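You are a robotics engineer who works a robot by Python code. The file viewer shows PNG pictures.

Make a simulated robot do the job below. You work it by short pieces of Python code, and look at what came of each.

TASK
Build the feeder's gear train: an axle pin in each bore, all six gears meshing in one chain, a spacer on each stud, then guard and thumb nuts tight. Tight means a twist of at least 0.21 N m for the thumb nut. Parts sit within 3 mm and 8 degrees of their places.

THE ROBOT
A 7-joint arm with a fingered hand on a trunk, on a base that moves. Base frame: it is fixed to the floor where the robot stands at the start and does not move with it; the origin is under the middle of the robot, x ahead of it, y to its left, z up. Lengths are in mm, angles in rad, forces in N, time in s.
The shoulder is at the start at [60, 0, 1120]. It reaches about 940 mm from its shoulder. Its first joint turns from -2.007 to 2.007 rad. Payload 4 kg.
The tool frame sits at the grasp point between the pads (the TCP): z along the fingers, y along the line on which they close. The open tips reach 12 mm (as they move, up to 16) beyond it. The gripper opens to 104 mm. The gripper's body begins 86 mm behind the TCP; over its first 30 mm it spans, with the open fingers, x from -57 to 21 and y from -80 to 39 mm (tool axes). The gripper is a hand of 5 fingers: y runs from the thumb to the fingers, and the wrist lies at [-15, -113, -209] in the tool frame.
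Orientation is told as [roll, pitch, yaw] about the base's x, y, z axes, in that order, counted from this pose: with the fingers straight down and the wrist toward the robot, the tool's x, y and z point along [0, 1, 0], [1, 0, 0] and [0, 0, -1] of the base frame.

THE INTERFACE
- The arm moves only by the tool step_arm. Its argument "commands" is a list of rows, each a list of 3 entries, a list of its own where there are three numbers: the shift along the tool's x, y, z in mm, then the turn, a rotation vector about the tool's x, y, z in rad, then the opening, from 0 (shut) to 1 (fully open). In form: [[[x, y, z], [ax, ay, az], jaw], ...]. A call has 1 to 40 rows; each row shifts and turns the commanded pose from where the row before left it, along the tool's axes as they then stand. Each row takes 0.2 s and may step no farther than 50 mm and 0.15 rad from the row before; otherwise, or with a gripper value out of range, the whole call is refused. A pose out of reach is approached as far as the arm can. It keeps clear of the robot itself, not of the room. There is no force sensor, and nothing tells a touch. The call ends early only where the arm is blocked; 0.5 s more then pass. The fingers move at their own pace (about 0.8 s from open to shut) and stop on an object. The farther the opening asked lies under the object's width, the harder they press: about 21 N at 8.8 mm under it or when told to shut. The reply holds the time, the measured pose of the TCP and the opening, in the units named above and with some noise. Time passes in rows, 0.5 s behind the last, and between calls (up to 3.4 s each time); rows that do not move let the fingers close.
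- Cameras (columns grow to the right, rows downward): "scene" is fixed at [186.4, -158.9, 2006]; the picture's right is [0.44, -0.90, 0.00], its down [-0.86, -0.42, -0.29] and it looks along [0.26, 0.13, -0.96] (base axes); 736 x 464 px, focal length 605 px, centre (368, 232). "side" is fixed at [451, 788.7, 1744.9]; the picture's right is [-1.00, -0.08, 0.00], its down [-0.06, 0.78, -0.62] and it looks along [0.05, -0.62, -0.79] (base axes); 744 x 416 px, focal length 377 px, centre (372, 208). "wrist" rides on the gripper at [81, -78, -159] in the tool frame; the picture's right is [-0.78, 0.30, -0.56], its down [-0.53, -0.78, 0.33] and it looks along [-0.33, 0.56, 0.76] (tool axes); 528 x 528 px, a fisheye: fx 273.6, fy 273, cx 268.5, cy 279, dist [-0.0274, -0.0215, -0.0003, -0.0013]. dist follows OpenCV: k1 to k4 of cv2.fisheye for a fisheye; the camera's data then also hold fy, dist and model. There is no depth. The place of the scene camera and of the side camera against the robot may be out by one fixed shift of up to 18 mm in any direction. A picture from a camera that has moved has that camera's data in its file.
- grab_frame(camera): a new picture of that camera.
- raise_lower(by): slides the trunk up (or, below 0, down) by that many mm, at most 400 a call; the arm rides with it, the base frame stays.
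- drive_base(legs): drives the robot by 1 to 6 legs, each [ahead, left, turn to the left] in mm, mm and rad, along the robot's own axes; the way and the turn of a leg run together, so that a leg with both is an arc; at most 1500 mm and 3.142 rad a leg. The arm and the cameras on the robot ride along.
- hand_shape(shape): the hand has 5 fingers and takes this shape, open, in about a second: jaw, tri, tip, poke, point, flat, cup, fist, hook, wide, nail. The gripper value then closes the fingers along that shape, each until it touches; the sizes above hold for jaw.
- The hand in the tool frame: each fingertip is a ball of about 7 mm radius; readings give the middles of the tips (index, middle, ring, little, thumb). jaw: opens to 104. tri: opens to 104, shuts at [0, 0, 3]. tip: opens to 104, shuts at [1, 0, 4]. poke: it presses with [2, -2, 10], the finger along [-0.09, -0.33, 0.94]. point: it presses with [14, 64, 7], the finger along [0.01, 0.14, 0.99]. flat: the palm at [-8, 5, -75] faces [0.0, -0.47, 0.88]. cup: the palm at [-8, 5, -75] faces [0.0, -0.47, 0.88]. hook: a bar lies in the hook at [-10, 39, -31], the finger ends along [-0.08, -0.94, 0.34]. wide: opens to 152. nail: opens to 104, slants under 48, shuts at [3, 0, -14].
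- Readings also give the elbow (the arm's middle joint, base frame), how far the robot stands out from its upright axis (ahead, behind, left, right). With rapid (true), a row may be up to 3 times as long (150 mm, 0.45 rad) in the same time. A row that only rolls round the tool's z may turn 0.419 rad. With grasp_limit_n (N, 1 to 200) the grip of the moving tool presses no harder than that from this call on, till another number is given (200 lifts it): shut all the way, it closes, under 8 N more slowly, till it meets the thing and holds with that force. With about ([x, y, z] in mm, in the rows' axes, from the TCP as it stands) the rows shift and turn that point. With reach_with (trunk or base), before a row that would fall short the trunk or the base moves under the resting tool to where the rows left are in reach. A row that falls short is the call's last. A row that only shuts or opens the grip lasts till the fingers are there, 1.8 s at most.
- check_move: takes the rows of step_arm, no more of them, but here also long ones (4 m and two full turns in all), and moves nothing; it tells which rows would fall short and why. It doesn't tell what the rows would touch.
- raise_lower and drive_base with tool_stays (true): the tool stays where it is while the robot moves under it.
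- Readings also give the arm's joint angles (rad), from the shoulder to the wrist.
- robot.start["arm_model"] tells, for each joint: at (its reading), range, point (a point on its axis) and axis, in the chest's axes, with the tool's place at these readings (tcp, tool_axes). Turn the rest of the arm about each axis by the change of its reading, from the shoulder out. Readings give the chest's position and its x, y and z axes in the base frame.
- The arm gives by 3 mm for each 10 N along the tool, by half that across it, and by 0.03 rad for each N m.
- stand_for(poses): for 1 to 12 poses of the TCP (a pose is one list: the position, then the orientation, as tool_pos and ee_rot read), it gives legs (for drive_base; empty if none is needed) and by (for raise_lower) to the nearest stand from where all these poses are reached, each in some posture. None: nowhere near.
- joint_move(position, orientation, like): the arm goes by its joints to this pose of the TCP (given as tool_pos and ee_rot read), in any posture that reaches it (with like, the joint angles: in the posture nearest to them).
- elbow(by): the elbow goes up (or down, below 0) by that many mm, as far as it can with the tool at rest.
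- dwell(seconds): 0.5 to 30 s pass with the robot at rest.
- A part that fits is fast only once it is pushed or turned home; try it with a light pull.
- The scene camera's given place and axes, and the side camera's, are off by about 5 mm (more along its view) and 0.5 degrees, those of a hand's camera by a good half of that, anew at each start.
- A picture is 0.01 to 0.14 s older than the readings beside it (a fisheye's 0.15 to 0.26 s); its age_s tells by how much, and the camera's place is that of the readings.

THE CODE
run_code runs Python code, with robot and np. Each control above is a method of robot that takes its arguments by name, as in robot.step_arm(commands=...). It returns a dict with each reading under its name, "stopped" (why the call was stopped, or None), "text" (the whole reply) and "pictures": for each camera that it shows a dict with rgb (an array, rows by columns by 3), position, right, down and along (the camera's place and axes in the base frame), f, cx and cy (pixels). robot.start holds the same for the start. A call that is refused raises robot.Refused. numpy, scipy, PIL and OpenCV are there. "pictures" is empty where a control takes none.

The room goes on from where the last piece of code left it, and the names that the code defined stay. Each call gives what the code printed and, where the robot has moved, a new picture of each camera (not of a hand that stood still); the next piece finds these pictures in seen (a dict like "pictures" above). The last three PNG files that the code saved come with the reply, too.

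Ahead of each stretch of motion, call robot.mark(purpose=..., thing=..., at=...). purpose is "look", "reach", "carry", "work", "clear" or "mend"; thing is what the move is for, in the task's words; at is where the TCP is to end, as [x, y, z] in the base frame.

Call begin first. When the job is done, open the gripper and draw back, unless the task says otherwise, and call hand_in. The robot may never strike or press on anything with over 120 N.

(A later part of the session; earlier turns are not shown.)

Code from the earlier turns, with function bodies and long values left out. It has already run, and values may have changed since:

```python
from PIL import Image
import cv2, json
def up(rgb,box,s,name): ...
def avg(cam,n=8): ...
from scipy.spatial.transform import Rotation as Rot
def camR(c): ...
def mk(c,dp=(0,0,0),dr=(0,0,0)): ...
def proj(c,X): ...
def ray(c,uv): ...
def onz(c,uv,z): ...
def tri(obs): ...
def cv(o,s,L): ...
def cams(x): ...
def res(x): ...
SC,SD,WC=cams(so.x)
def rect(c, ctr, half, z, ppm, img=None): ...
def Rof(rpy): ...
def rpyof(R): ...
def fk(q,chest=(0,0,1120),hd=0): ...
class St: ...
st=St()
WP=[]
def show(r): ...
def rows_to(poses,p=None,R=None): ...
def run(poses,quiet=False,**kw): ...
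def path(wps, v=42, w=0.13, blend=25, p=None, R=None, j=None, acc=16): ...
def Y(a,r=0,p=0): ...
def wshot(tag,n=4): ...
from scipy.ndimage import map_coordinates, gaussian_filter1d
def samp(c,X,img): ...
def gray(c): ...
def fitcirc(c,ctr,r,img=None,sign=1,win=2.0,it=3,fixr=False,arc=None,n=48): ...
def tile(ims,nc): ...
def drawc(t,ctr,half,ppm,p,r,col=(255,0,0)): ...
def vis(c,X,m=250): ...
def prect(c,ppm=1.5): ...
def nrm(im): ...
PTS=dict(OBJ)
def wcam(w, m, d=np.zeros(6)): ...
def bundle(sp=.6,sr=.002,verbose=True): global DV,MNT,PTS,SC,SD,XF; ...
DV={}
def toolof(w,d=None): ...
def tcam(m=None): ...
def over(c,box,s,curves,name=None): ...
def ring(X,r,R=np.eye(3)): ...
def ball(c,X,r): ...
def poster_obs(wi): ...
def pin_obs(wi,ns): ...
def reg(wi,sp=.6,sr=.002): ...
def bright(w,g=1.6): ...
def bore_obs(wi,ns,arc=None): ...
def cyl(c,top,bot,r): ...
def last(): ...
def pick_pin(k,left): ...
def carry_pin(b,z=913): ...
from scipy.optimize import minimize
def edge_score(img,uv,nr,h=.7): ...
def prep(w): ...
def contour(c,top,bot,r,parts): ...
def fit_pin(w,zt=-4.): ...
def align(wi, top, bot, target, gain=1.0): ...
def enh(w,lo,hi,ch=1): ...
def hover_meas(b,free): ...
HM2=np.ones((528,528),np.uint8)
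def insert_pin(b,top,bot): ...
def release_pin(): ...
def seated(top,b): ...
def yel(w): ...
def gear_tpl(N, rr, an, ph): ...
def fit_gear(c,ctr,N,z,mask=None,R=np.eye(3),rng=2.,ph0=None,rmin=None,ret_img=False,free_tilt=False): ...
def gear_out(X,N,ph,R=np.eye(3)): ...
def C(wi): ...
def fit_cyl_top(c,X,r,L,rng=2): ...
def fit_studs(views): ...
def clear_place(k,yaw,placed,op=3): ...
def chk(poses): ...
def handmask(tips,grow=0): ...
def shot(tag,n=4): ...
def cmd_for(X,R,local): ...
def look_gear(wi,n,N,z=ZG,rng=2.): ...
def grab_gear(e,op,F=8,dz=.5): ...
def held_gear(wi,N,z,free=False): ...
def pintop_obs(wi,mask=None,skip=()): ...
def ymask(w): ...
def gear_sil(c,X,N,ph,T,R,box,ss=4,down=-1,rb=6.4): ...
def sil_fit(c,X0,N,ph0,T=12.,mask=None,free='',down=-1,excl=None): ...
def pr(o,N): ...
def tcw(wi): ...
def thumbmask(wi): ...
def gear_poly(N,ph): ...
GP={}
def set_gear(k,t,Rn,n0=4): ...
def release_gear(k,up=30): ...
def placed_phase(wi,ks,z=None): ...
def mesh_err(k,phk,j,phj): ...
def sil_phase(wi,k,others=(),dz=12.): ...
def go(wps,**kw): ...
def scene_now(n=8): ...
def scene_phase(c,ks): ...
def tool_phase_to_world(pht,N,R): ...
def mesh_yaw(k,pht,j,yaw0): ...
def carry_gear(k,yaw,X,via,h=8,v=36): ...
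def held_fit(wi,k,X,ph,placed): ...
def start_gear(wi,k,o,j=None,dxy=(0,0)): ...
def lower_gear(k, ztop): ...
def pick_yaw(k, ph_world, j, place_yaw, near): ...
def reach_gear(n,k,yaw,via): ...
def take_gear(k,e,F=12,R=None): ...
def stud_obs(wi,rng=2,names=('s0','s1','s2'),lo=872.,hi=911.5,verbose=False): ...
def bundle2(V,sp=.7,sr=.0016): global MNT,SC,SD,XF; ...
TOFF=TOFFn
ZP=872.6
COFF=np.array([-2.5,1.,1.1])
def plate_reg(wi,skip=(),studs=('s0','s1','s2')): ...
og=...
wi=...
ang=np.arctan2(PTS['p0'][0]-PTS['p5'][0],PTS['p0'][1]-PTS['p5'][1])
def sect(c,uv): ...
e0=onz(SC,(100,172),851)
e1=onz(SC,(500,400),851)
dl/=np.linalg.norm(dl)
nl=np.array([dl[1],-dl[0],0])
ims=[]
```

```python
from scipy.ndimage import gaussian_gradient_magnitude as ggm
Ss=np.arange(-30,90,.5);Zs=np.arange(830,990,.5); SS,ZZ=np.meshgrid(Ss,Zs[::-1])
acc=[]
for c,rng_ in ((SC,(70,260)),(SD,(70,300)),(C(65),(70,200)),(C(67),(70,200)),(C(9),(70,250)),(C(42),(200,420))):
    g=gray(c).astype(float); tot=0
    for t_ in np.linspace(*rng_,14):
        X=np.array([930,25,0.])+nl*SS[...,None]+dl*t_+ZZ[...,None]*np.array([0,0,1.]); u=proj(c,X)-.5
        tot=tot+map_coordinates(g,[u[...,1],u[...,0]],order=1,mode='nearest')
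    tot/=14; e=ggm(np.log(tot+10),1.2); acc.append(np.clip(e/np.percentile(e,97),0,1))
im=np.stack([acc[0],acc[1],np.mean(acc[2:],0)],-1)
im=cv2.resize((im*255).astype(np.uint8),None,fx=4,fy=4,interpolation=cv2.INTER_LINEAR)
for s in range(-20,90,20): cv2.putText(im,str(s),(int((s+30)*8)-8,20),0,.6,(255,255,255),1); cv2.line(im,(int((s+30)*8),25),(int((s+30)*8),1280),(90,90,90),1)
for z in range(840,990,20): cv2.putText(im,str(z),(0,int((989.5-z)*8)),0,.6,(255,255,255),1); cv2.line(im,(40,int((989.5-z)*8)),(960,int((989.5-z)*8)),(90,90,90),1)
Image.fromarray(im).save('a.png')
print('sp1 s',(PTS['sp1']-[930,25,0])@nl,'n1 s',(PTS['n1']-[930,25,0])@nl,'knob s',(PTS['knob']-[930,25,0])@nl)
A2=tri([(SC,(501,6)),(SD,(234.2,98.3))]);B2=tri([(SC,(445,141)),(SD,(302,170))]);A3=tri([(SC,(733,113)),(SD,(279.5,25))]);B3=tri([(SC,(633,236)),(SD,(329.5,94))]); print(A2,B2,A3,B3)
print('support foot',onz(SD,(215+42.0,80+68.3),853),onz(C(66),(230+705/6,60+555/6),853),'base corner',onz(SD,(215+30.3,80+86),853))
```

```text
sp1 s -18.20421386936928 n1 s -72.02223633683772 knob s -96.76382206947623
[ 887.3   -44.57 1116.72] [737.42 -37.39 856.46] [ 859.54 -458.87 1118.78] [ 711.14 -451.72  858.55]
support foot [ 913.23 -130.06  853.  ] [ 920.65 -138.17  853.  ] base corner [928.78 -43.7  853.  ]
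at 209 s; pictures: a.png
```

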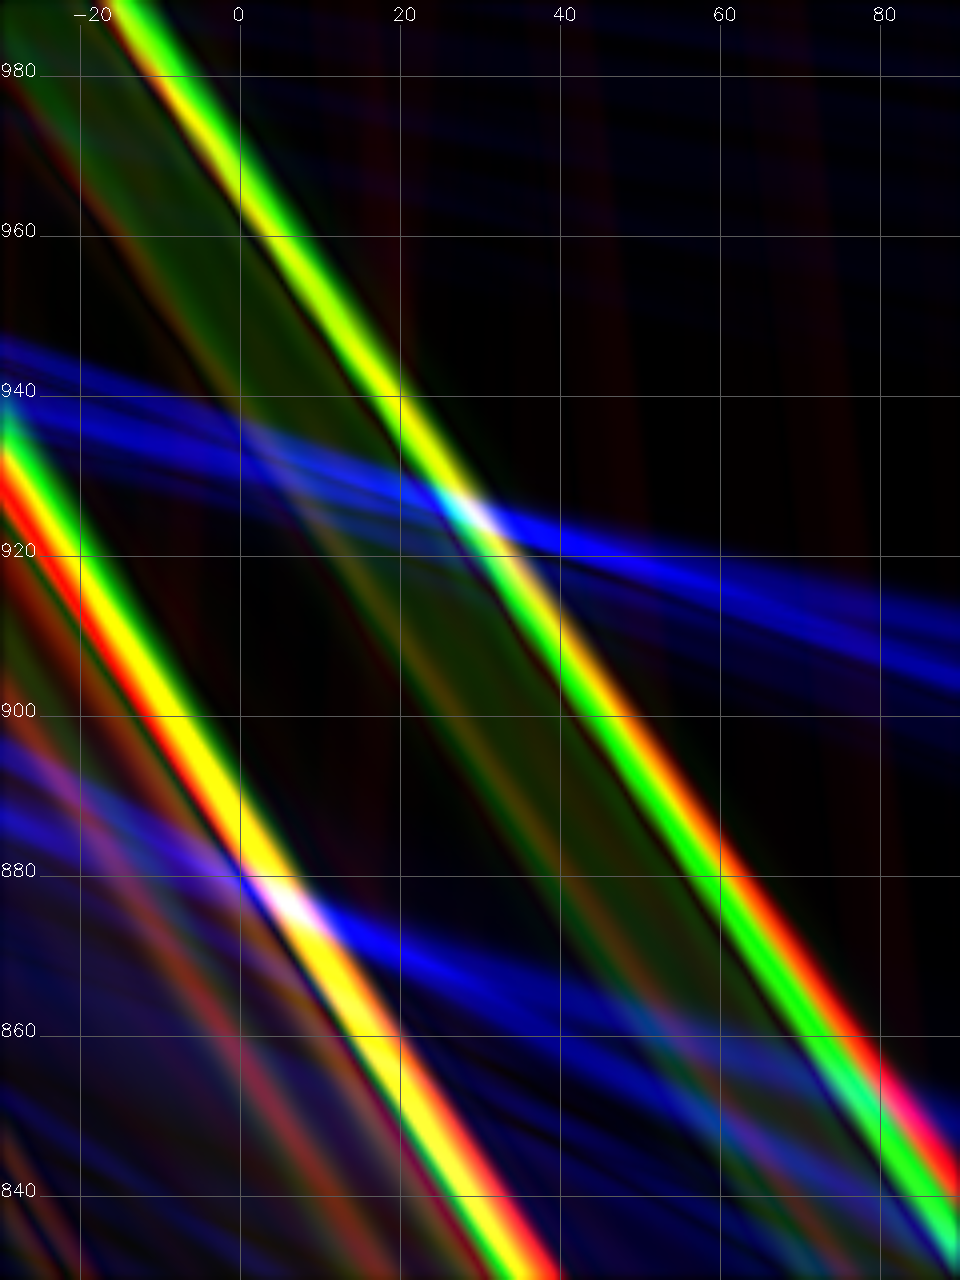

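```python
tc=tcam()
def onx(uv,x): d=ray(tc,uv); return tc['position']+d*(x-tc['position'][0])/d[0]
for n,uv,x in [('DIP',(263.3,284.3),17),('PIP',(284,261.7),18),('MCP',(340,238),14),('thIP',(249.3,365),9),('thMCP',(275,383),6),('thenar',(310,350),8),('CMC',(350,333),12)]: print(n,onx(uv,x))
def hand_balls(w):
    yt=w/2+7.5; B=[]
    def cap(a,b,r,n=4):
        for t in np.linspace(0,1,n): B.append(np.r_[np.array(a)*(1-t)+np.array(b)*t,r])
    for x in (8.8,-8.8):
        cap((x,yt,4),(x,yt*.85+13,-15),7.6); cap((x,yt*.85+13,-15),(x,yt*.6+24,-40),9); cap((x,yt*.6+24,-40),(x*1.1,27,-85),10.5,5)
    for x in (-27,-45): cap((x,27,-88),(x,15,-48),11); cap((x,15,-48),(x+5,-7,-57),10)
    cap((0,-yt,3),(0,-yt*.85-10,-20),8); cap((0,-yt*.85-10,-20),(0,-yt*.5-24,-48),11); cap((0,-yt*.5-24,-55),(0,-35,-100),20)
    for x in (5,-18,-41): cap((x,22,-92),(x*.6-6,-50,-135),17,6)
    cap((-15,-65,-145),(-15,-113,-209),44); B.append([81,-78,-170,28]); cap((-15,-100,-190),(81,-78,-175),12,6)
    return np.array(B)
PN=np.cross(A2-B2,B3-B2);PN/=np.linalg.norm(PN); PU=(B3-B2)/np.linalg.norm(B3-B2); PV=np.cross(PU,PN); PV*=np.sign(PV[2])
def dbox(P_,o,axes,lo,hi):
    q=(P_-o)@np.array(axes).T; d=np.maximum(np.array(lo)-q,q-np.array(hi)); return np.linalg.norm(np.maximum(d,0),axis=1)+np.minimum(d.max(1),0)
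def dcyl(P_,c,r,z1):
    a=np.linalg.norm(P_[:,:2]-c[:2],axis=1)-r;b=P_[:,2]-z1; return np.hypot(np.maximum(a,0),np.maximum(b,0))+np.minimum(np.maximum(a,b),0)
ez=np.array([0,0,1.])
def env(p,R,w,skip=(),extra=[]):
    B=hand_balls(w); P_=p+B[:,:3]@R.T; o=np.array([930,25,0.]); D={}
    D['sill']=dbox(P_,o,[nl,dl,ez],[6,-2000,877],[60,2000,927]); D['glass']=30-(P_-o)@nl
    D['poster']=dbox(P_,B2,[PU,PV,PN],[-2,-5,-6],[417,303,6]); D['support']=dbox(P_,o,[nl,dl,ez],[-190,-400,850],[0,-150,1050])
    D['table']=P_[:,2]-851; D['jawlow']=dbox(P_,0*o,np.eye(3),[712,-12,850],[752,62,871]); D['jawtall']=dbox(P_,0*o,np.eye(3),[712,42,850],[752,64,896])
    D['wall']=P_[:,1]+588+.057*(P_[:,0]-600)*-1*-1*0; D['tray']=dbox(P_,0*o,np.eye(3),[440,-560,850],[675,-395,885])
    for n,r,z in [('n1',16,866),('sp0',8,876),('sp1',8,876),('knob',13,880)]:
        if n not in skip: D[n]=dcyl(P_,PTS[n],r,z)
    for n,c,r,z in extra: D[n]=dcyl(P_,np.array(c),r,z)
    D={k:(v-B[:,3]).min() for k,v in D.items() if k not in skip}; k=min(D,key=D.get); return round(D[k],1),k
def RL(yaw,lean=0,pitch=0): return Y(yaw)@Rot.from_rotvec([pitch,0,0]).as_matrix()@Rot.from_rotvec([0,lean,0]).as_matrix()
print(RL(-1.63,.4)@[0,0,-100])
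for yaw in np.arange(-1.2,1.3,.3): print('sp0',round(yaw,1),env(PTS['sp0']-[0,0,3.5],Y(yaw),26,('sp0','table')),'  n1',env(np.r_[PTS['n1'][:2],862],Y(yaw),42,('n1','table','sp0','sp1')))
for lean in (.15,.25,.35,.45,.55):
    print(lean,[(round(yaw,2),)+env(PTS['sp1']-[0,0,3.5],RL(yaw,lean),24,('sp1','sp0')) for yaw in (-1.7,-1.55,-1.4,-1.25,-1.1,-.95)])
```

```text
DIP [ 17.    28.48 -10.25]
PIP [ 18.    38.1  -31.61]
MCP [ 14.    33.84 -79.56]
thIP [  9.   -30.22 -16.37]
thMCP [  6.   -41.68 -44.88]
thenar [  8.   -27.22 -67.97]
CMC [ 12.   -26.47 -94.81]
[-38.87   2.3   92.11]
sp0 -1.2 (np.float64(11.5), 'jawtall')   n1 (np.float64(12.1), 'poster')
sp0 -0.9 (np.float64(4.2), 'jawtall')   n1 (np.float64(15.5), 'poster')
sp0 -0.6 (np.float64(-1.0), 'jawtall')   n1 (np.float64(15.5), 'poster')
sp0 -0.3 (np.float64(-1.1), 'poster')   n1 (np.float64(11.7), 'poster')
sp0 0.0 (np.float64(3.4), 'jawlow')   n1 (np.float64(0.2), 'poster')
sp0 0.3 (np.float64(4.3), 'jawlow')   n1 (np.float64(-18.8), 'poster')
sp0 0.6 (np.float64(7.0), 'jawlow')   n1 (np.float64(-37.5), 'poster')
sp0 0.9 (np.float64(6.4), 'support')   n1 (np.float64(-45.9), 'poster')
sp0 1.2 (np.float64(-2.7), 'poster')   n1 (np.float64(-43.9), 'poster')
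0.15 [(-1.7, np.float64(-40.0), 'glass'), (-1.55, np.float64(-28.3), 'glass'), (-1.4, np.float64(-15.5), 'glass'), (-1.25, np.float64(-2.0), 'sill'), (-1.1, np.float64(-6.6), 'sill'), (-0.95, np.float64(-10.8), 'sill')]
0.25 [(-1.7, np.float64(-21.8), 'glass'), (-1.55, np.float64(-10.1), 'glass'), (-1.4, np.float64(2.3), 'glass'), (-1.25, np.float64(-0.2), 'sill'), (-1.1, np.float64(-3.8), 'sill'), (-0.95, np.float64(-7.6), 'sill')]
0.35 [(-1.7, np.float64(-3.2), 'glass'), (-1.55, np.float64(6.2), 'table'), (-1.4, np.float64(4.2), 'sill'), (-1.25, np.float64(1.2), 'sill'), (-1.1, np.float64(-2.4), 'sill'), (-0.95, np.float64(-5.8), 'sill')]
0.45 [(-1.7, np.float64(5.5), 'table'), (-1.55, np.float64(5.5), 'table'), (-1.4, np.float64(4.0), 'sill'), (-1.25, np.float64(1.8), 'sill'), (-1.1, np.float64(-0.9), 'sill'), (-0.95, np.float64(-4.4), 'sill')]
0.55 [(-1.7, np.float64(4.9), 'table'), (-1.55, np.float64(4.9), 'table'), (-1.4, np.float64(3.7), 'sill'), (-1.25, np.float64(1.6), 'sill'), (-1.1, np.float64(-0.3), 'sill'), (-0.95, np.float64(-3.1), 'sill')]
at 209 s; pictures: none, as the robot has not moved
```

```python
ZS=875.1; SPC=np.array([.3,1.6,-3.])
def fit_tube(c,X,r,L,down=-1,rng=3,parts=None,tilt=False,rb=None,mask=None,R=np.eye(3)):
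    img=prep(c); ax=R@np.array([0,0,down*1.])
    parts=parts or [('t',-180,170,30),('s+',.1,.9,8),('s-',.1,.9,8),('b',10,170,14)]
    def tb(x):
        t=np.array(X)+R@np.array([x[0],x[1],0]); return t,t+ax*L+(R@np.array([x[2],x[3],0]) if tilt else 0)
    def cont(x):
        t,b=tb(x); u,n=contour(c,t,b,r,parts)
        if rb: u2,n2=contour(c,t,b,rb,[('t',-180,165,20)]); u=np.vstack([u,u2]);n=np.vstack([n,n2])
        return u,n
    u,_=cont(np.zeros(4)); ok=np.ones(len(u),bool) if mask is None else mask[u[:,1].astype(int),u[:,0].astype(int)]>0
    def f(x):
        u,n=cont(x); return -edge_score(img,u[ok],n[ok]).mean()+(.01*np.sum(np.array(x[2:])**2) if tilt else 0)
    g=min((f([a,b,0,0]),a,b) for a in np.arange(-rng,rng+.1,.5) for b in np.arange(-rng,rng+.1,.5)); x0=np.array(g[1:]+((0,0) if tilt else ()),float)
    s=minimize(f,x0,method='Nelder-Mead',options=dict(xatol=.02,fatol=1e-4,initial_simplex=x0+np.vstack([np.zeros(len(x0)),np.eye(len(x0))*.4])))
    t,b=tb(s.x); u=cont(s.x)[0][ok]; m=proj(c,(t+b)/2).astype(int)
    return t,b,over(bright(c,1.3),(m[0]-40,m[1]-40,m[0]+40,m[1]+40),9,[(u,(255,0,0))])
for n in ('sp0','sp1'):
    ob=[]
    for v in (65,66,67,20,23,26,29):
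        if not vis(C(v),PTS[n],225): continue
        try: t_,b_,im=fit_tube(C(v),np.r_[PTS[n][:2],ZS],8,24,rb=4.5,mask=WP[v].get('mask',HM2))
        except Exception as ex: continue
        if n=='sp1' and v<60: continue
        print(n,v,t_); ob.append((C(v),proj(c_:=C(v),t_)))
    if n=='sp0': print(tri(ob))
def reach_part(thing,X,Rg,local,op,via,hov=30,v=42):
    g=np.array(X)-Rg@np.array(local)-COFF
    robot.mark(purpose='reach',thing=thing,at=[float(x) for x in g])
    go([(a,Rg if b is None else b,op if c is None else c) for a,b,c in via]+[(g+[0,0,hov+28],Rg,op),(g+[0,0,hov],Rg,op)],blend=18,acc=13,v=v)
    return shot('hov_'+thing)
PTS['sp0'][2]=ZS;PTS['sp1'][2]=ZS;PTS['sp2'][2]=ZS
wi=reach_part('spacer',PTS['sp0'],Y(.62),SPC,.28,[(st.p+[15,8,18],Y(0),.34),((690,-10,950),Y(.6),None)],hov=34)
t_,b_,im=fit_tube(C(wi),PTS['sp0'],8,24,rb=4.5,mask=WP[wi]['mask']); Image.fromarray(im).save('a.png')
p_,R_=toolof(WP[wi],DV[wi]); e=t_-(p_+R_@SPC); print(t_,e)
```

```text
sp0 65 [784.57  23.2  875.1 ]
sp0 66 [784.46  23.29 875.1 ]
sp0 67 [784.45  23.21 875.1 ]
sp0 20 [784.34  22.68 875.1 ]
sp0 23 [783.89  22.65 875.1 ]
sp0 26 [783.88  22.78 875.1 ]
sp0 29 [783.96  22.82 875.1 ]
[784.67  22.93 874.73]
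sp1 65 [911.58  24.44 875.1 ]
sp1 66 [911.73  24.33 875.1 ]
sp1 67 [911.8   24.36 875.1 ]
t 212.2 pos [782.7, 24.0, 906.3] rot [0.002, 0.003, 0.619] w 29.5 stop None | cmd [786.03  21.02 905.  ] [0.0, 0.0, 0.62]
   tips [[8.7, 22.2, 3.9], [-9.6, 21.5, 4.6], [-24.7, -6.8, -54.6], [-35.3, -7.8, -61.8], [-0.5, -22.1, 2.5]] q [0.422, 1.321, 0.949, 0.838, -0.621, 0.728, -0.548] chest [3.3, -0.1, 1121.4]
79 hov_spacer unregistered; tool [783.45  24.31 906.84] [  1.12   2.2  619.77] -cmd [-2.58  3.29  1.84]
[784.44  24.19 875.1 ] [ -0.15  -1.29 -34.74]
at 212 s; pictures: scene, wrist, side, a.png
```

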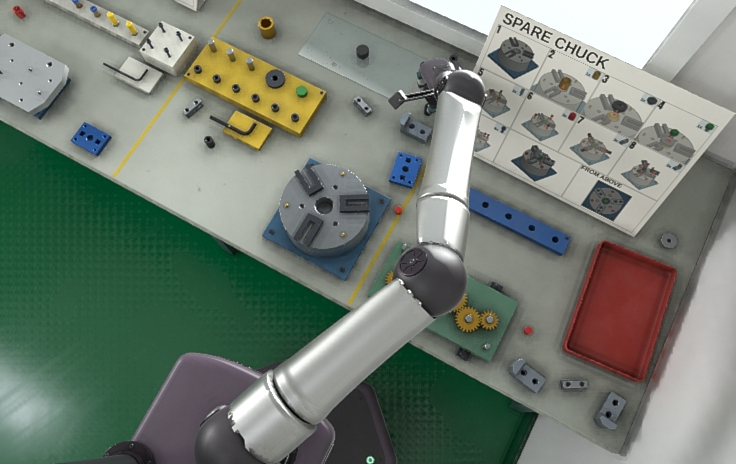

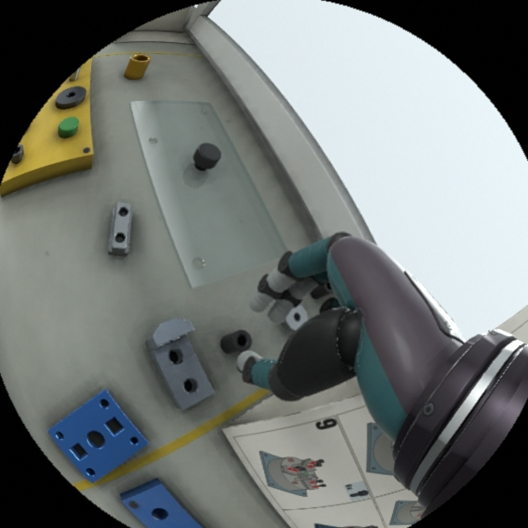

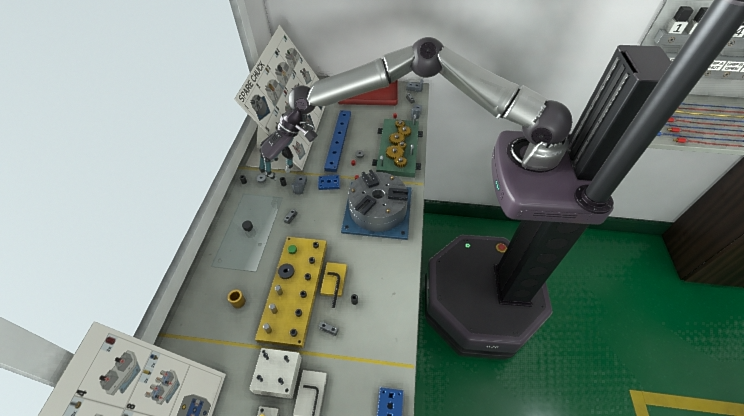

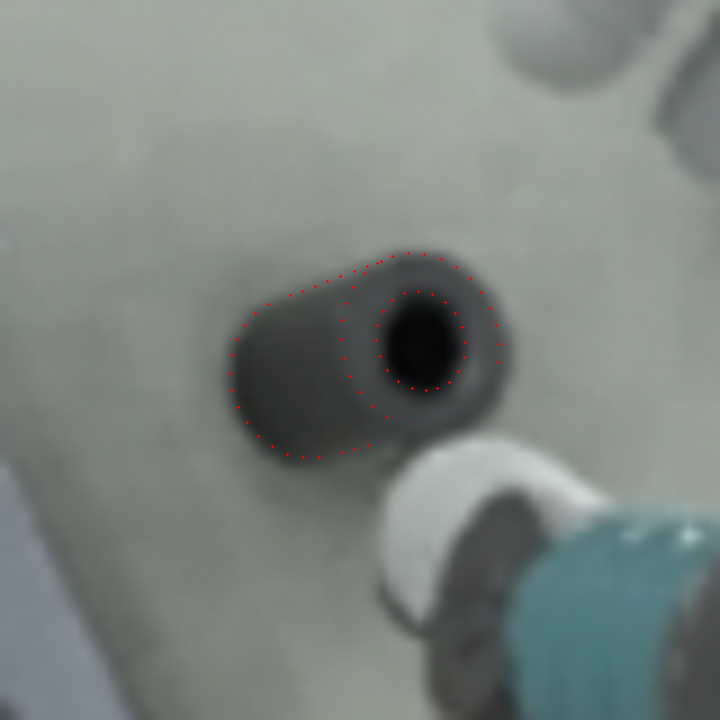

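```python
ZS=875.5;RS=8.4;LS=24.5
for n in ('sp0','sp1','sp2'): PTS[n][2]=ZS
t_,b_,im=fit_tube(C(wi),PTS['sp0'],RS,LS,rb=4.4,mask=WP[wi]['mask']); e=t_-(p_+R_@SPC); print(t_,e)
def grab_spacer(e,F=8,op=.25):
    t=st.p+e
    ps=path([(t+[0,0,18],None,op),(t,None,op)],v=11,acc=6,blend=4)
    run(ps+[(t,st.R,.19),(t,st.R,0),(t,st.R,0)],grasp_limit_n=F)
    return shot('grip_sp')
def held_tube(wi,X0,R=np.eye(3)):
    m=WP[wi].copy(); c=tcw(wi); tm=np.ones((528,528),np.uint8); tt=np.array(WP[wi]['read']['fingertips'][4])+TOFF; u=proj(tcam(),tt);u2=proj(tcam(),tt+[0,-8,-30]); cv2.line(tm,(int(u[0]),int(u[1])),(int(u2[0]),int(u2[1])),0,24)
    t_,b_,im=fit_tube(c,X0,RS,LS,down=1,rb=4.4,mask=tm,tilt=True,R=R,rng=2); print('held top',t_,'bottom',b_); return t_,b_,im
wi=grab_spacer(e); t1,b1,im1=held_tube(wi,SPC)
def carry_spacer(n,Rp,top,bot,via,v=36,gap=9):
    S=np.r_[PTS['m'+n][:2],913.3]; t=S+[0,0,gap]-Rp@bot-COFF
    robot.mark(purpose='carry',thing='spacer',at=[float(t[0]),float(t[1]),894.])
    go(via+[(t+[0,0,16],Rp,0),(t,Rp,0)],blend=18,acc=10,v=v)
    wi=shot('hov_'+n); return wi
if st.last['gripper_width']>6:
    wi=carry_spacer('s0',Y(.4),t1,b1,[(st.p+[0,0,60],None,0),(st.p+[-45,-8,92],None,0),((520,-55,968),Y(.4),0)])
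    plate_reg(wi,studs=('s1','s2')); t2,b2,im2=held_tube(wi,t1)
    c=C(wi); S=PTS['ms0']; im3=over(bright(c,1.2),(205,295,285,375),9,[(cyl(c,np.r_[S[:2],912.2],np.r_[S[:2],872.7],4),(255,0,0))])
    Image.fromarray(np.hstack([im1,im2])).save('a.png'); Image.fromarray(im3).save('b.png')
    p_,R_=toolof(WP[wi],DV[wi]); print('err',np.r_[S[:2],913.3]-(p_+R_@b2))
```

```text
[784.35  23.91 875.5 ] [ -0.24  -1.58 -34.34]
t 215.4 pos [782.1, 22.9, 871.2] rot [0.002, 0.001, 0.619] w 11.2 stop None | cmd [785.8   19.45 870.66] [0.0, 0.0, 0.62]
   tips [[7.9, 9.9, 4.1], [-8.8, 11.6, 4.9], [-24.9, -7.3, -57.8], [-36.1, -8.0, -64.0], [0.7, -14.9, 2.7]] q [0.419, 1.375, 0.934, 0.833, -0.623, 0.681, -0.572] chest [3.2, -0.1, 1121.4]
80 grip_sp unregistered; tool [783.47  22.1  871.96] [ -0.35   2.13 618.61] -cmd [-2.32  2.65  1.3 ]
held top [-1.6  -0.47 -3.  ] bottom [-0.93 -0.26 21.5 ]
t 218.8 pos [480.1, -61.2, 944.8] rot [-0.002, 0.007, 0.401] w 11.2 stop None | cmd [482.8  -63.09 942.7 ] [0.0, 0.0, 0.4]
   tips [[9.3, 9.1, 3.8], [-8.8, 11.6, 4.9], [-25.7, -4.6, -66.3], [-37.2, -6.5, -71.6], [-1.1, -14.2, 2.7]] q [1.189, 0.665, 1.011, 2.114, -0.559, 0.176, -0.298] chest [0.7, -0.3, 1119.4]
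81 hov_s0 n 22 tool [481.03 -61.56 944.32] [ -0.99   3.76 400.16] -cmd [-1.77  1.53  1.62] d [ 0.43 -0.27  0.33] [ 0.35 -2.02 -0.51] rms 0.04
  q 0 [-0.27 -1.07]  q 1 [-0.5   0.11]  q 2 [-0.05 -0.1 ]  q 3 [0.02 0.08]  q 4 [0.54 0.14]  q 5 [0.63 0.07]
   s1 [ 0.14 -0.67]
81 hov_s0 n 29 tool [481.11 -60.9  944.99] [ -0.21   5.44 398.3 ] -cmd [-1.69  2.19  2.29] d [0.88 0.58 1.2 ] [ 0.41 -0.17 -2.38] rms 0.15
held top [-2.43  0.21 -3.  ] bottom [-1.84 -0.23 21.5 ]
err [ -1.08  -0.31 -10.2 ]
at 219 s; pictures: scene, wrist, side, a.png, b.png
```

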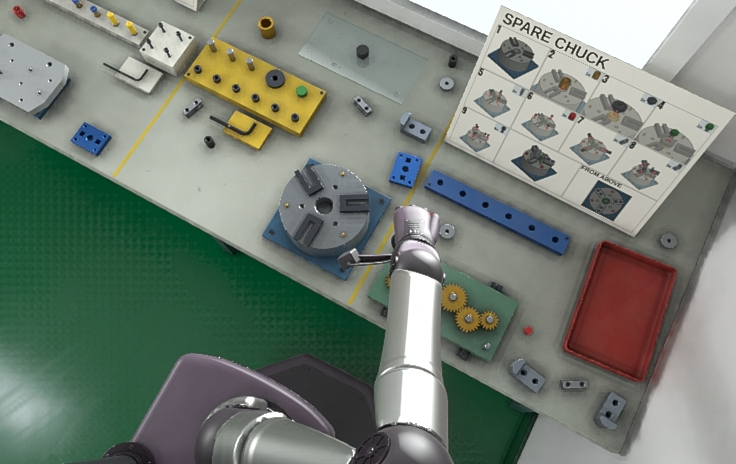

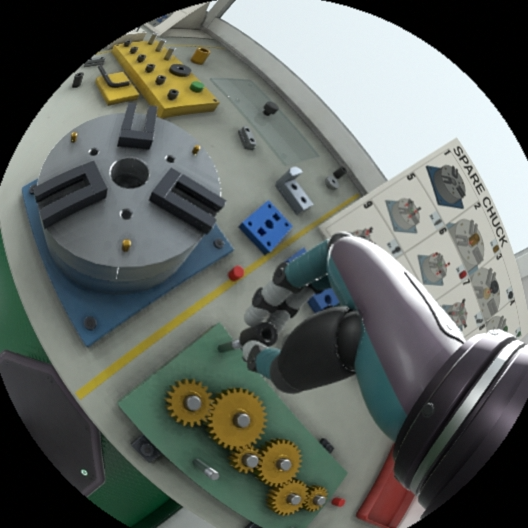

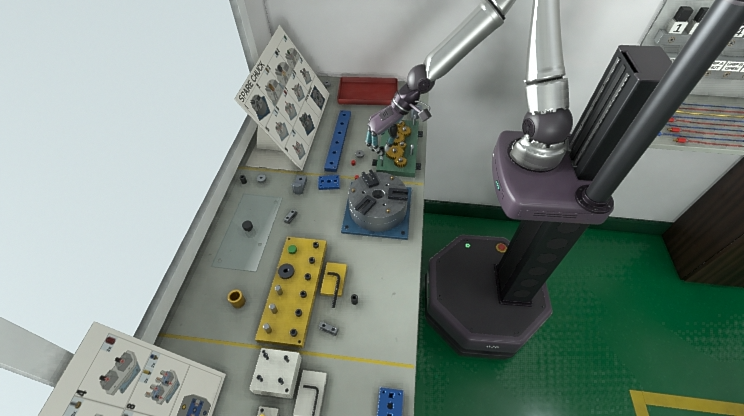

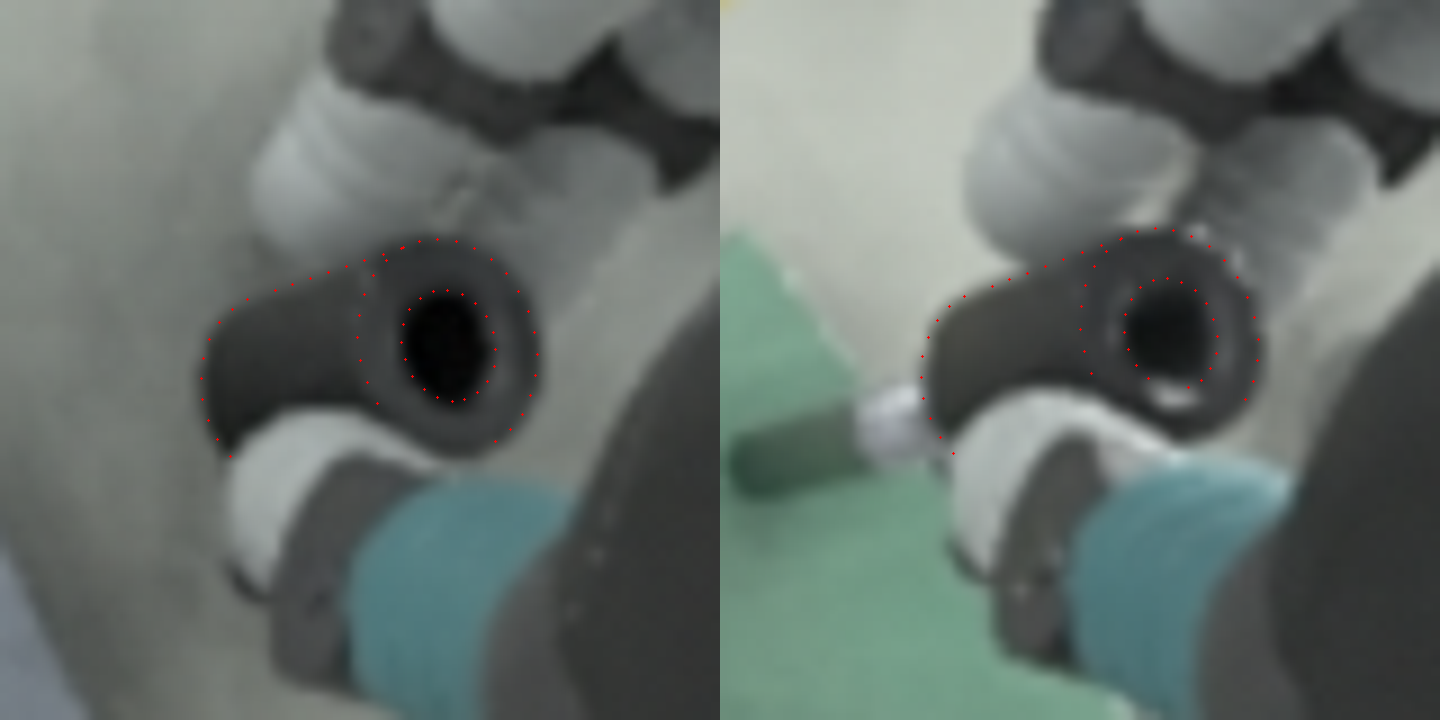

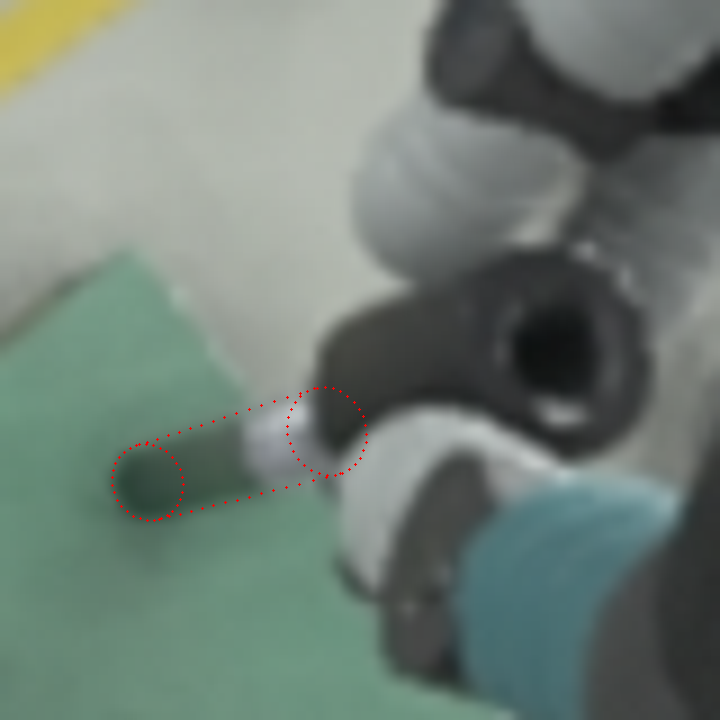

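```python
def start_spacer(wi,n,top,bot,gain=.6):
    S=np.r_[PTS['m'+n][:2],ZP]; t,Rn=align(wi,top,bot,S,gain)
    run(path([(t+[0,0,44],Rn,0),(t+[0,0,33],Rn,0)],v=4.5,acc=4,blend=2))
    w2=shot('on_'+n); c=plate_reg(w2,studs=[s for s in ('s0','s1','s2') if s!=n and s not in SPACED])
    over(bright(c,1.3),(205,295,295,375),9,[(cyl(c,np.r_[S[:2],912.2],S,4),(255,0,0))],'a.png'); return t,Rn
SPACED=[]
t2,b2,im2=held_tube(wi,t1+[0,0,-1.2])
t,Rn=start_spacer(wi,'s0',t2,b2)
```

```text
held top [-1.86 -0.36 -4.2 ] bottom [-1.32 -0.65 20.3 ]
t 220.1 pos [479.9, -62.7, 924.0] rot [-0.013, -0.007, 0.398] w 11.2 stop None | cmd [482.   -63.56 923.59] [-0.013, -0.01, 0.4]
   tips [[9.3, 9.1, 3.8], [-8.8, 11.6, 4.9], [-25.7, -4.6, -66.3], [-37.2, -6.5, -71.6], [-1.1, -14.2, 2.7]] q [1.126, 0.679, 0.918, 2.133, -0.583, 0.089, -0.295] chest [0.7, -0.3, 1119.4]
82 on_s0 n 23 tool [480.27 -62.66 925.66] [-13.02 -11.26 403.39] -cmd [-1.73  0.9   2.07] d [0.69 0.62 0.3 ] [ 1.49 -1.65  3.94] rms 0.04
  q 0 [-0.46 -1.92]  q 1 [-0.68 -0.7 ]  q 2 [-0.06 -0.71]  q 3 [-0.01 -0.41]  q 4 [0.62 0.04]  q 5 [ 0.86 -0.27]
   s1 [ 0.18 -1.57]
82 on_s0 n 30 tool [480.53 -61.18 926.49] [-13.1   -8.21 398.75] -cmd [-1.47  2.39  2.9 ] d [1.6  2.8  1.37] [ 0.22  1.13 -0.71] rms 0.16
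at 220 s; pictures: scene, wrist, side, a.png
```

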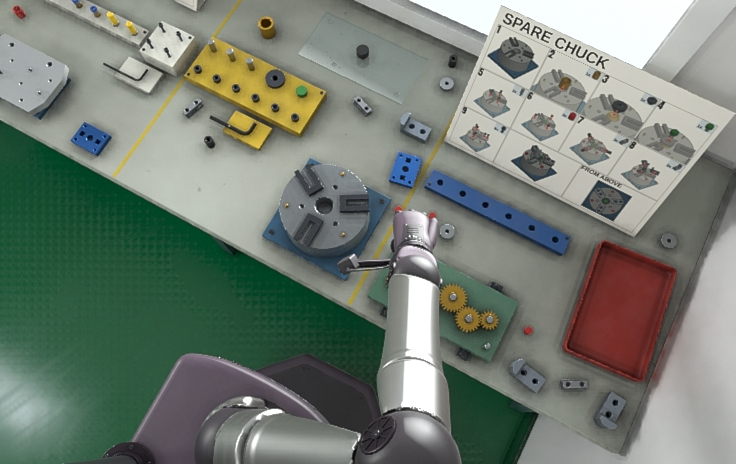

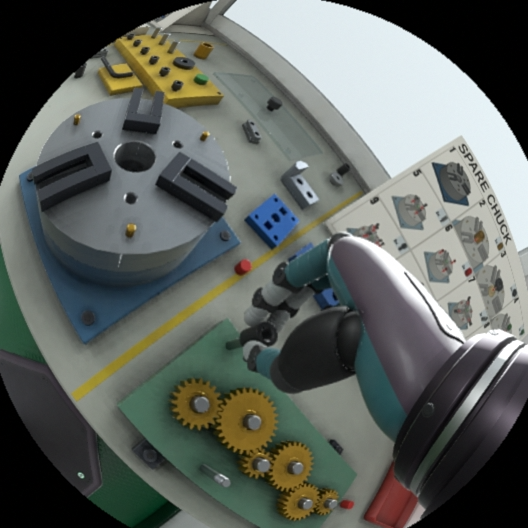

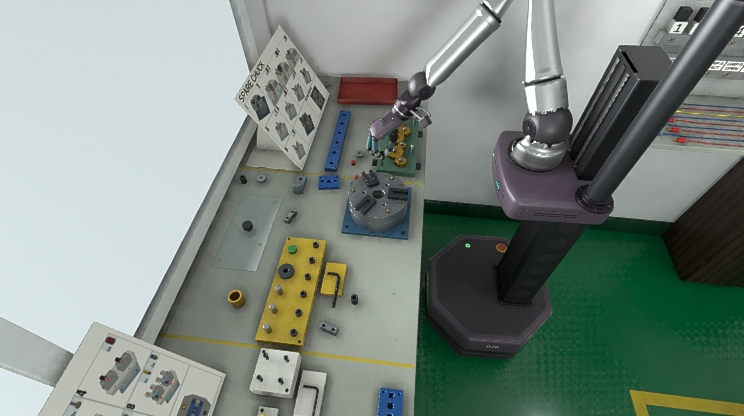

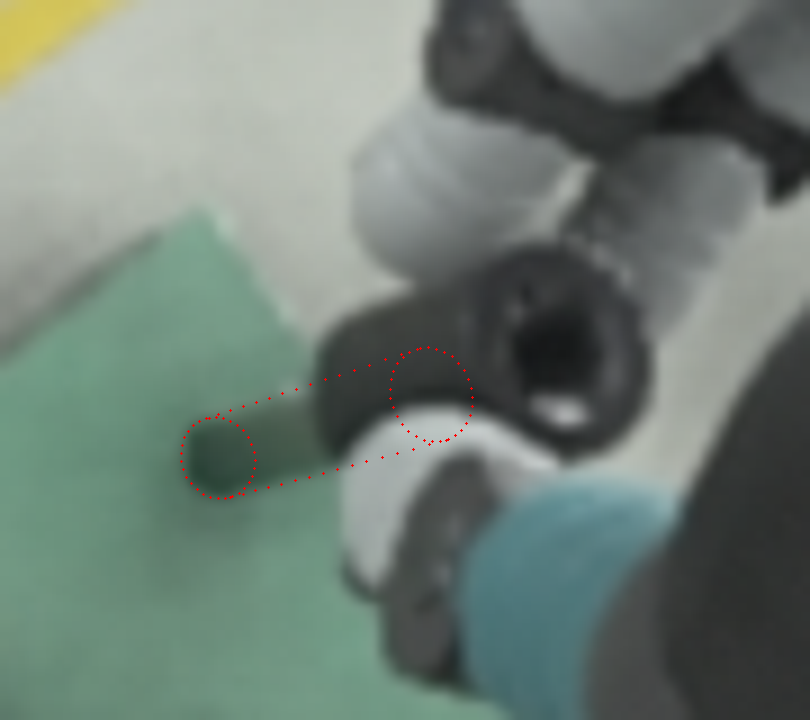

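```python
import inspect
print(st.p, rpyof(st.R), st.j)
print(t, rpyof(Rn))
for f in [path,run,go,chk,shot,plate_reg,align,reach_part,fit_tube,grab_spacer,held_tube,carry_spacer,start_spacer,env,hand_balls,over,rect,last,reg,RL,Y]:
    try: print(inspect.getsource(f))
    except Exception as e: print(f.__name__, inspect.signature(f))
print({k:v for k,v in st.last.items() if k not in('pictures','text')})
print(PTS.keys())
```

```text
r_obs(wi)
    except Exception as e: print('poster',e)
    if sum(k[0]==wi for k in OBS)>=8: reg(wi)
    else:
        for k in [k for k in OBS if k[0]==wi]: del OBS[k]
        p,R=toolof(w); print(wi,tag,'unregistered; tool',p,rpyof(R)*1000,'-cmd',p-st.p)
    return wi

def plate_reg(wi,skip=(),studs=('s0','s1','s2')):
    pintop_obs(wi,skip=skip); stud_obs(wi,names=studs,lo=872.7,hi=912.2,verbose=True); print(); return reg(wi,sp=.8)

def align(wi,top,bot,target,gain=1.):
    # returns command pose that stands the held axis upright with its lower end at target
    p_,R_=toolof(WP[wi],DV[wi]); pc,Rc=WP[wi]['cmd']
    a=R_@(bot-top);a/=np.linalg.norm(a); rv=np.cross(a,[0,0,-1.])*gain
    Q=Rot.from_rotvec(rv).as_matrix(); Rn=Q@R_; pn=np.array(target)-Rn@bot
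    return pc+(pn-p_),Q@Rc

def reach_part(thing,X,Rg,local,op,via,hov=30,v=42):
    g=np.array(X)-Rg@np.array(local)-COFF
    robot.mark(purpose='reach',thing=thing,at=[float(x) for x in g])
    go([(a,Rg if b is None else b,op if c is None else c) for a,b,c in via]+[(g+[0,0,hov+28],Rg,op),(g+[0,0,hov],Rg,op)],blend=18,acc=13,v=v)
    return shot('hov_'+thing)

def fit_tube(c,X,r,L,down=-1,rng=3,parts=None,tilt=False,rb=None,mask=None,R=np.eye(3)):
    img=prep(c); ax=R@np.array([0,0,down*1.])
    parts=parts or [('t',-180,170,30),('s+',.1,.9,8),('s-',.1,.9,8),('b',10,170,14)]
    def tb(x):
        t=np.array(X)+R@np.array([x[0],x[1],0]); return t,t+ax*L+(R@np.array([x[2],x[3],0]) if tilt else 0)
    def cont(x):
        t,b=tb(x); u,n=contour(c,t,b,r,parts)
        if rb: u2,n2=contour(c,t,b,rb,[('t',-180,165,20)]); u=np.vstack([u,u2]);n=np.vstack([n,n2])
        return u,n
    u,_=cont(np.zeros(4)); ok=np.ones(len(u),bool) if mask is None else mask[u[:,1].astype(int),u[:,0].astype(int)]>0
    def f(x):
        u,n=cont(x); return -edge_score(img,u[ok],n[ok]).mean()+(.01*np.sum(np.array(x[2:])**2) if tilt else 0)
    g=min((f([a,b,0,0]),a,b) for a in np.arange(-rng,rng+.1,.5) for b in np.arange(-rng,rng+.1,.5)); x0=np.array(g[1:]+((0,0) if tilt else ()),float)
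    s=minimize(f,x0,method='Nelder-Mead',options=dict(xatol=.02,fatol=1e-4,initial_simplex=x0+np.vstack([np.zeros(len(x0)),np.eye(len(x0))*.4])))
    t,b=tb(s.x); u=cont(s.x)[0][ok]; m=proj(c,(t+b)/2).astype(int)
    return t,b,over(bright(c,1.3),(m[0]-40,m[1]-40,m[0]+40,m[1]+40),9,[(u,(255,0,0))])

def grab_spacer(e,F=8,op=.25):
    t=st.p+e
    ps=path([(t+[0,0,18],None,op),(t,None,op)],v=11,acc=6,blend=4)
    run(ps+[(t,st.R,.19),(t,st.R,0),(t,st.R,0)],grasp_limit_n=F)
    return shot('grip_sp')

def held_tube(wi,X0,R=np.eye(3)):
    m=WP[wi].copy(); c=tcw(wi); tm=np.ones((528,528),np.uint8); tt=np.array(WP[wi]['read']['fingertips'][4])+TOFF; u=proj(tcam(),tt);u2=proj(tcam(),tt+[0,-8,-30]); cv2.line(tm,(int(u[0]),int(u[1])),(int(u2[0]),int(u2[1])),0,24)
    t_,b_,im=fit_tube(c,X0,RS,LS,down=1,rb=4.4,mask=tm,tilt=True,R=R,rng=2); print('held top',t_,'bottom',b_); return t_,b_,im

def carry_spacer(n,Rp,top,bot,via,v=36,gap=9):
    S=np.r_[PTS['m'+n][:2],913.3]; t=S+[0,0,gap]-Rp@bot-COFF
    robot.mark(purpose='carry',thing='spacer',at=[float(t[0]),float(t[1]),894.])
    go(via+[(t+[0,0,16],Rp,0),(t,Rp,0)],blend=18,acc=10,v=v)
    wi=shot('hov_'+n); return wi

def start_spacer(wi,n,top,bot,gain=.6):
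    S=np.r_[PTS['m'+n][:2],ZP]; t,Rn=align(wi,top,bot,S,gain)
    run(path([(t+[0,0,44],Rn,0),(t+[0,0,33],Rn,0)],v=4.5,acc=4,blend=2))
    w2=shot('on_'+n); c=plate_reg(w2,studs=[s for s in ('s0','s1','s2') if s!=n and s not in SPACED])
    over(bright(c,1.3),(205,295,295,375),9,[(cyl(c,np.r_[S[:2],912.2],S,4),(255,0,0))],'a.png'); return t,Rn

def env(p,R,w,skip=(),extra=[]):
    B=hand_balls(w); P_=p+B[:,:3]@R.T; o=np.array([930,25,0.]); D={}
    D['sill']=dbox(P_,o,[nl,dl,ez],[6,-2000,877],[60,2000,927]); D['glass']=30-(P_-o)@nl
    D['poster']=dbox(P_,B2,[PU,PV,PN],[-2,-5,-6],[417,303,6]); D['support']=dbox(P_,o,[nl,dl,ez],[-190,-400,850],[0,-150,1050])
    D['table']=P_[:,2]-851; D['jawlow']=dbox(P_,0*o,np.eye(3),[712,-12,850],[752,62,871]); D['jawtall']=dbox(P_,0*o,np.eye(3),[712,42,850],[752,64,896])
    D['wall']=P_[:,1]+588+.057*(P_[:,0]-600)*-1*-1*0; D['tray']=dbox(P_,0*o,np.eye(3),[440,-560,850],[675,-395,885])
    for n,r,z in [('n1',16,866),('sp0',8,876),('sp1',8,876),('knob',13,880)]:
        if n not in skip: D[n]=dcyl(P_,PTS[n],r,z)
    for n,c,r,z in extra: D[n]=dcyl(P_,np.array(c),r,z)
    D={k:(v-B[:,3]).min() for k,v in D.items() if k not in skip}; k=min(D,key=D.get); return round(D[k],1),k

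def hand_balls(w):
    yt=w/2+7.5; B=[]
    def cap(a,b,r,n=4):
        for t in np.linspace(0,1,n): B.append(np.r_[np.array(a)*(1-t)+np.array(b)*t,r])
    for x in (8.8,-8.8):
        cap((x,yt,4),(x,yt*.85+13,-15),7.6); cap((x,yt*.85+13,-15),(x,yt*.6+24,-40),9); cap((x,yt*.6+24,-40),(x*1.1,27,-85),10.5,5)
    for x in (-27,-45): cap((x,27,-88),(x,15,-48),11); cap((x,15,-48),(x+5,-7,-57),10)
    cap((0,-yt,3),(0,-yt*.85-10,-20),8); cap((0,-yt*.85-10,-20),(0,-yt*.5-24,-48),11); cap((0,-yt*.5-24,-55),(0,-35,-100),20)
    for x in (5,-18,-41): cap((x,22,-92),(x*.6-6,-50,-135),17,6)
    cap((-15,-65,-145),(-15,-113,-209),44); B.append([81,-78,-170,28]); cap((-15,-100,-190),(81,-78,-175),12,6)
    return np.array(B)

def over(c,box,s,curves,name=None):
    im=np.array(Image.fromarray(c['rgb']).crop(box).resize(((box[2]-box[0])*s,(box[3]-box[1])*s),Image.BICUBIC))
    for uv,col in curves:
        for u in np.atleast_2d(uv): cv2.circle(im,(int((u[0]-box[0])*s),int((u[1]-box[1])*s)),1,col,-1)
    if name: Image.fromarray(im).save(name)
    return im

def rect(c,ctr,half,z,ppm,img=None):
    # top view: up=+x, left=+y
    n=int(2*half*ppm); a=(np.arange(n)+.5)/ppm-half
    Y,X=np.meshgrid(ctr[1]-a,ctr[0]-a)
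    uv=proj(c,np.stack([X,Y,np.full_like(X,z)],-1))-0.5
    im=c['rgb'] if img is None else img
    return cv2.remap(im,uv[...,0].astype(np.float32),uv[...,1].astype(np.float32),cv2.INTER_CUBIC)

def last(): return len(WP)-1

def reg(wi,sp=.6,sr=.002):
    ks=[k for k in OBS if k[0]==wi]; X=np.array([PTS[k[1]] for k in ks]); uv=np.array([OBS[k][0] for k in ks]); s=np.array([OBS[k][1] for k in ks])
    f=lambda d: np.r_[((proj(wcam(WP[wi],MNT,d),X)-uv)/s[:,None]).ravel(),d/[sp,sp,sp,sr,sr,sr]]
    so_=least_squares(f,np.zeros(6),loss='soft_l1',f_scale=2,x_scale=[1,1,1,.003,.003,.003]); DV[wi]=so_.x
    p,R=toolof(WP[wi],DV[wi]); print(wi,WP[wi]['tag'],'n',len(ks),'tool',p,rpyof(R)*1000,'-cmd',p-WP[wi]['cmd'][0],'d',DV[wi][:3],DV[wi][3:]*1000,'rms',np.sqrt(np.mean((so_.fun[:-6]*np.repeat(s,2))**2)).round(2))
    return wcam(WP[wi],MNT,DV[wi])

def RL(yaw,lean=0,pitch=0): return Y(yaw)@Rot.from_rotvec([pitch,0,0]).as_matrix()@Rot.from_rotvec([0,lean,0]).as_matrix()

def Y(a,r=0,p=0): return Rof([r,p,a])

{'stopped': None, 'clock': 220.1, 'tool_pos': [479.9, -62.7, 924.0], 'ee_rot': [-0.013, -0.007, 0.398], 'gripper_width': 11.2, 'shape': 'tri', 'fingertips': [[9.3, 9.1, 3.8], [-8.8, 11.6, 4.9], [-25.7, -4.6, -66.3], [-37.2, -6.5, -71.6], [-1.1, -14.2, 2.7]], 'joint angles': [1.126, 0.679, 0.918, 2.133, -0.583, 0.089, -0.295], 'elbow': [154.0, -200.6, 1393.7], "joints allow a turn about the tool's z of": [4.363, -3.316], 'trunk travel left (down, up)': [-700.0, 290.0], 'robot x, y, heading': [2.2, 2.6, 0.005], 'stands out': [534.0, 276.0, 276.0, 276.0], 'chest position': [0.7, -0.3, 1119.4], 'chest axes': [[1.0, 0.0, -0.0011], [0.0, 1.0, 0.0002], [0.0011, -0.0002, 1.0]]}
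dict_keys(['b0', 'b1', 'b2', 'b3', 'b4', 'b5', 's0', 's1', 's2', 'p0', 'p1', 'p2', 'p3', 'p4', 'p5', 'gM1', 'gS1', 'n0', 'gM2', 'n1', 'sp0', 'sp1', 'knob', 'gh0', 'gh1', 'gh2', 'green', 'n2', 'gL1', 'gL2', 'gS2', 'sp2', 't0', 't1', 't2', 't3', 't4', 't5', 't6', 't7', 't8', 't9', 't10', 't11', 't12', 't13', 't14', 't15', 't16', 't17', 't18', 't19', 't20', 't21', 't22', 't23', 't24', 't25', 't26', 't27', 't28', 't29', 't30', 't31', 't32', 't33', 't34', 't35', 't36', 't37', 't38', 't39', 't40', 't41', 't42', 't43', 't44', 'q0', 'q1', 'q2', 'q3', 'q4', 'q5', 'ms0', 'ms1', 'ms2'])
at 220 s; pictures: none, as the robot has not moved
```

```python
print(st.p, rpyof(st.R), st.j)
print(t, rpyof(Rn))
```

```text
[482.   -63.56 923.59] [-0.01 -0.01  0.4 ] 0
[482.   -63.56 890.59] [-0.01 -0.01  0.4 ]
at 220 s; pictures: none, as the robot has not moved
```

```python
robot.mark(purpose='carry',thing='spacer',at=[float(x) for x in t])
run(path([(t+[0,0,.3],Rn,0)],v=10,acc=5,blend=2))
w2=shot('down_s0'); c=plate_reg(w2,studs=['s1','s2'])
S=np.r_[PTS['ms0'][:2],ZP]
a=over(bright(c,1.3),(190,270,320,400),7,[(cyl(c,S+[0,0,LS],S,RS),(255,0,0))],'a.png')
```

```text
t 221.6 pos [479.2, -60.6, 893.0] rot [-0.013, -0.007, 0.398] w 11.3 stop None | cmd [482.   -63.56 890.89] [-0.013, -0.01, 0.4]
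   tips [[9.3, 9.1, 3.8], [-8.8, 11.6, 4.9], [-25.7, -4.6, -66.3], [-37.2, -6.5, -71.6], [-1.1, -14.2, 2.7]] q [1.014, 0.726, 0.775, 2.133, -0.6, -0.012, -0.3] chest [0.5, -0.3, 1119.5]
83 down_s0 n 29 tool [479.73 -61.2  893.  ] [-11.77  -8.87 401.37] -cmd [-2.27  2.37  2.11] d [ 0.77 -0.54 -0.17] [-0.82  1.08  0.34] rms 0.05
  q 0 [-0.41 -1.01]  q 1 [-0.64  0.06]  q 2 [-0.21 -0.1 ]  q 3 [-0.3   0.07]
   s1 [-0.2  -1.04]
83 down_s0 n 34 tool [480.08 -60.62 893.27] [-11.84  -7.68 399.27] -cmd [-1.92  2.94  2.38] d [1.38 0.34 0.2 ] [-1.35  2.16 -1.76] rms 0.15
at 222 s; pictures: scene, wrist, side, a.png
```

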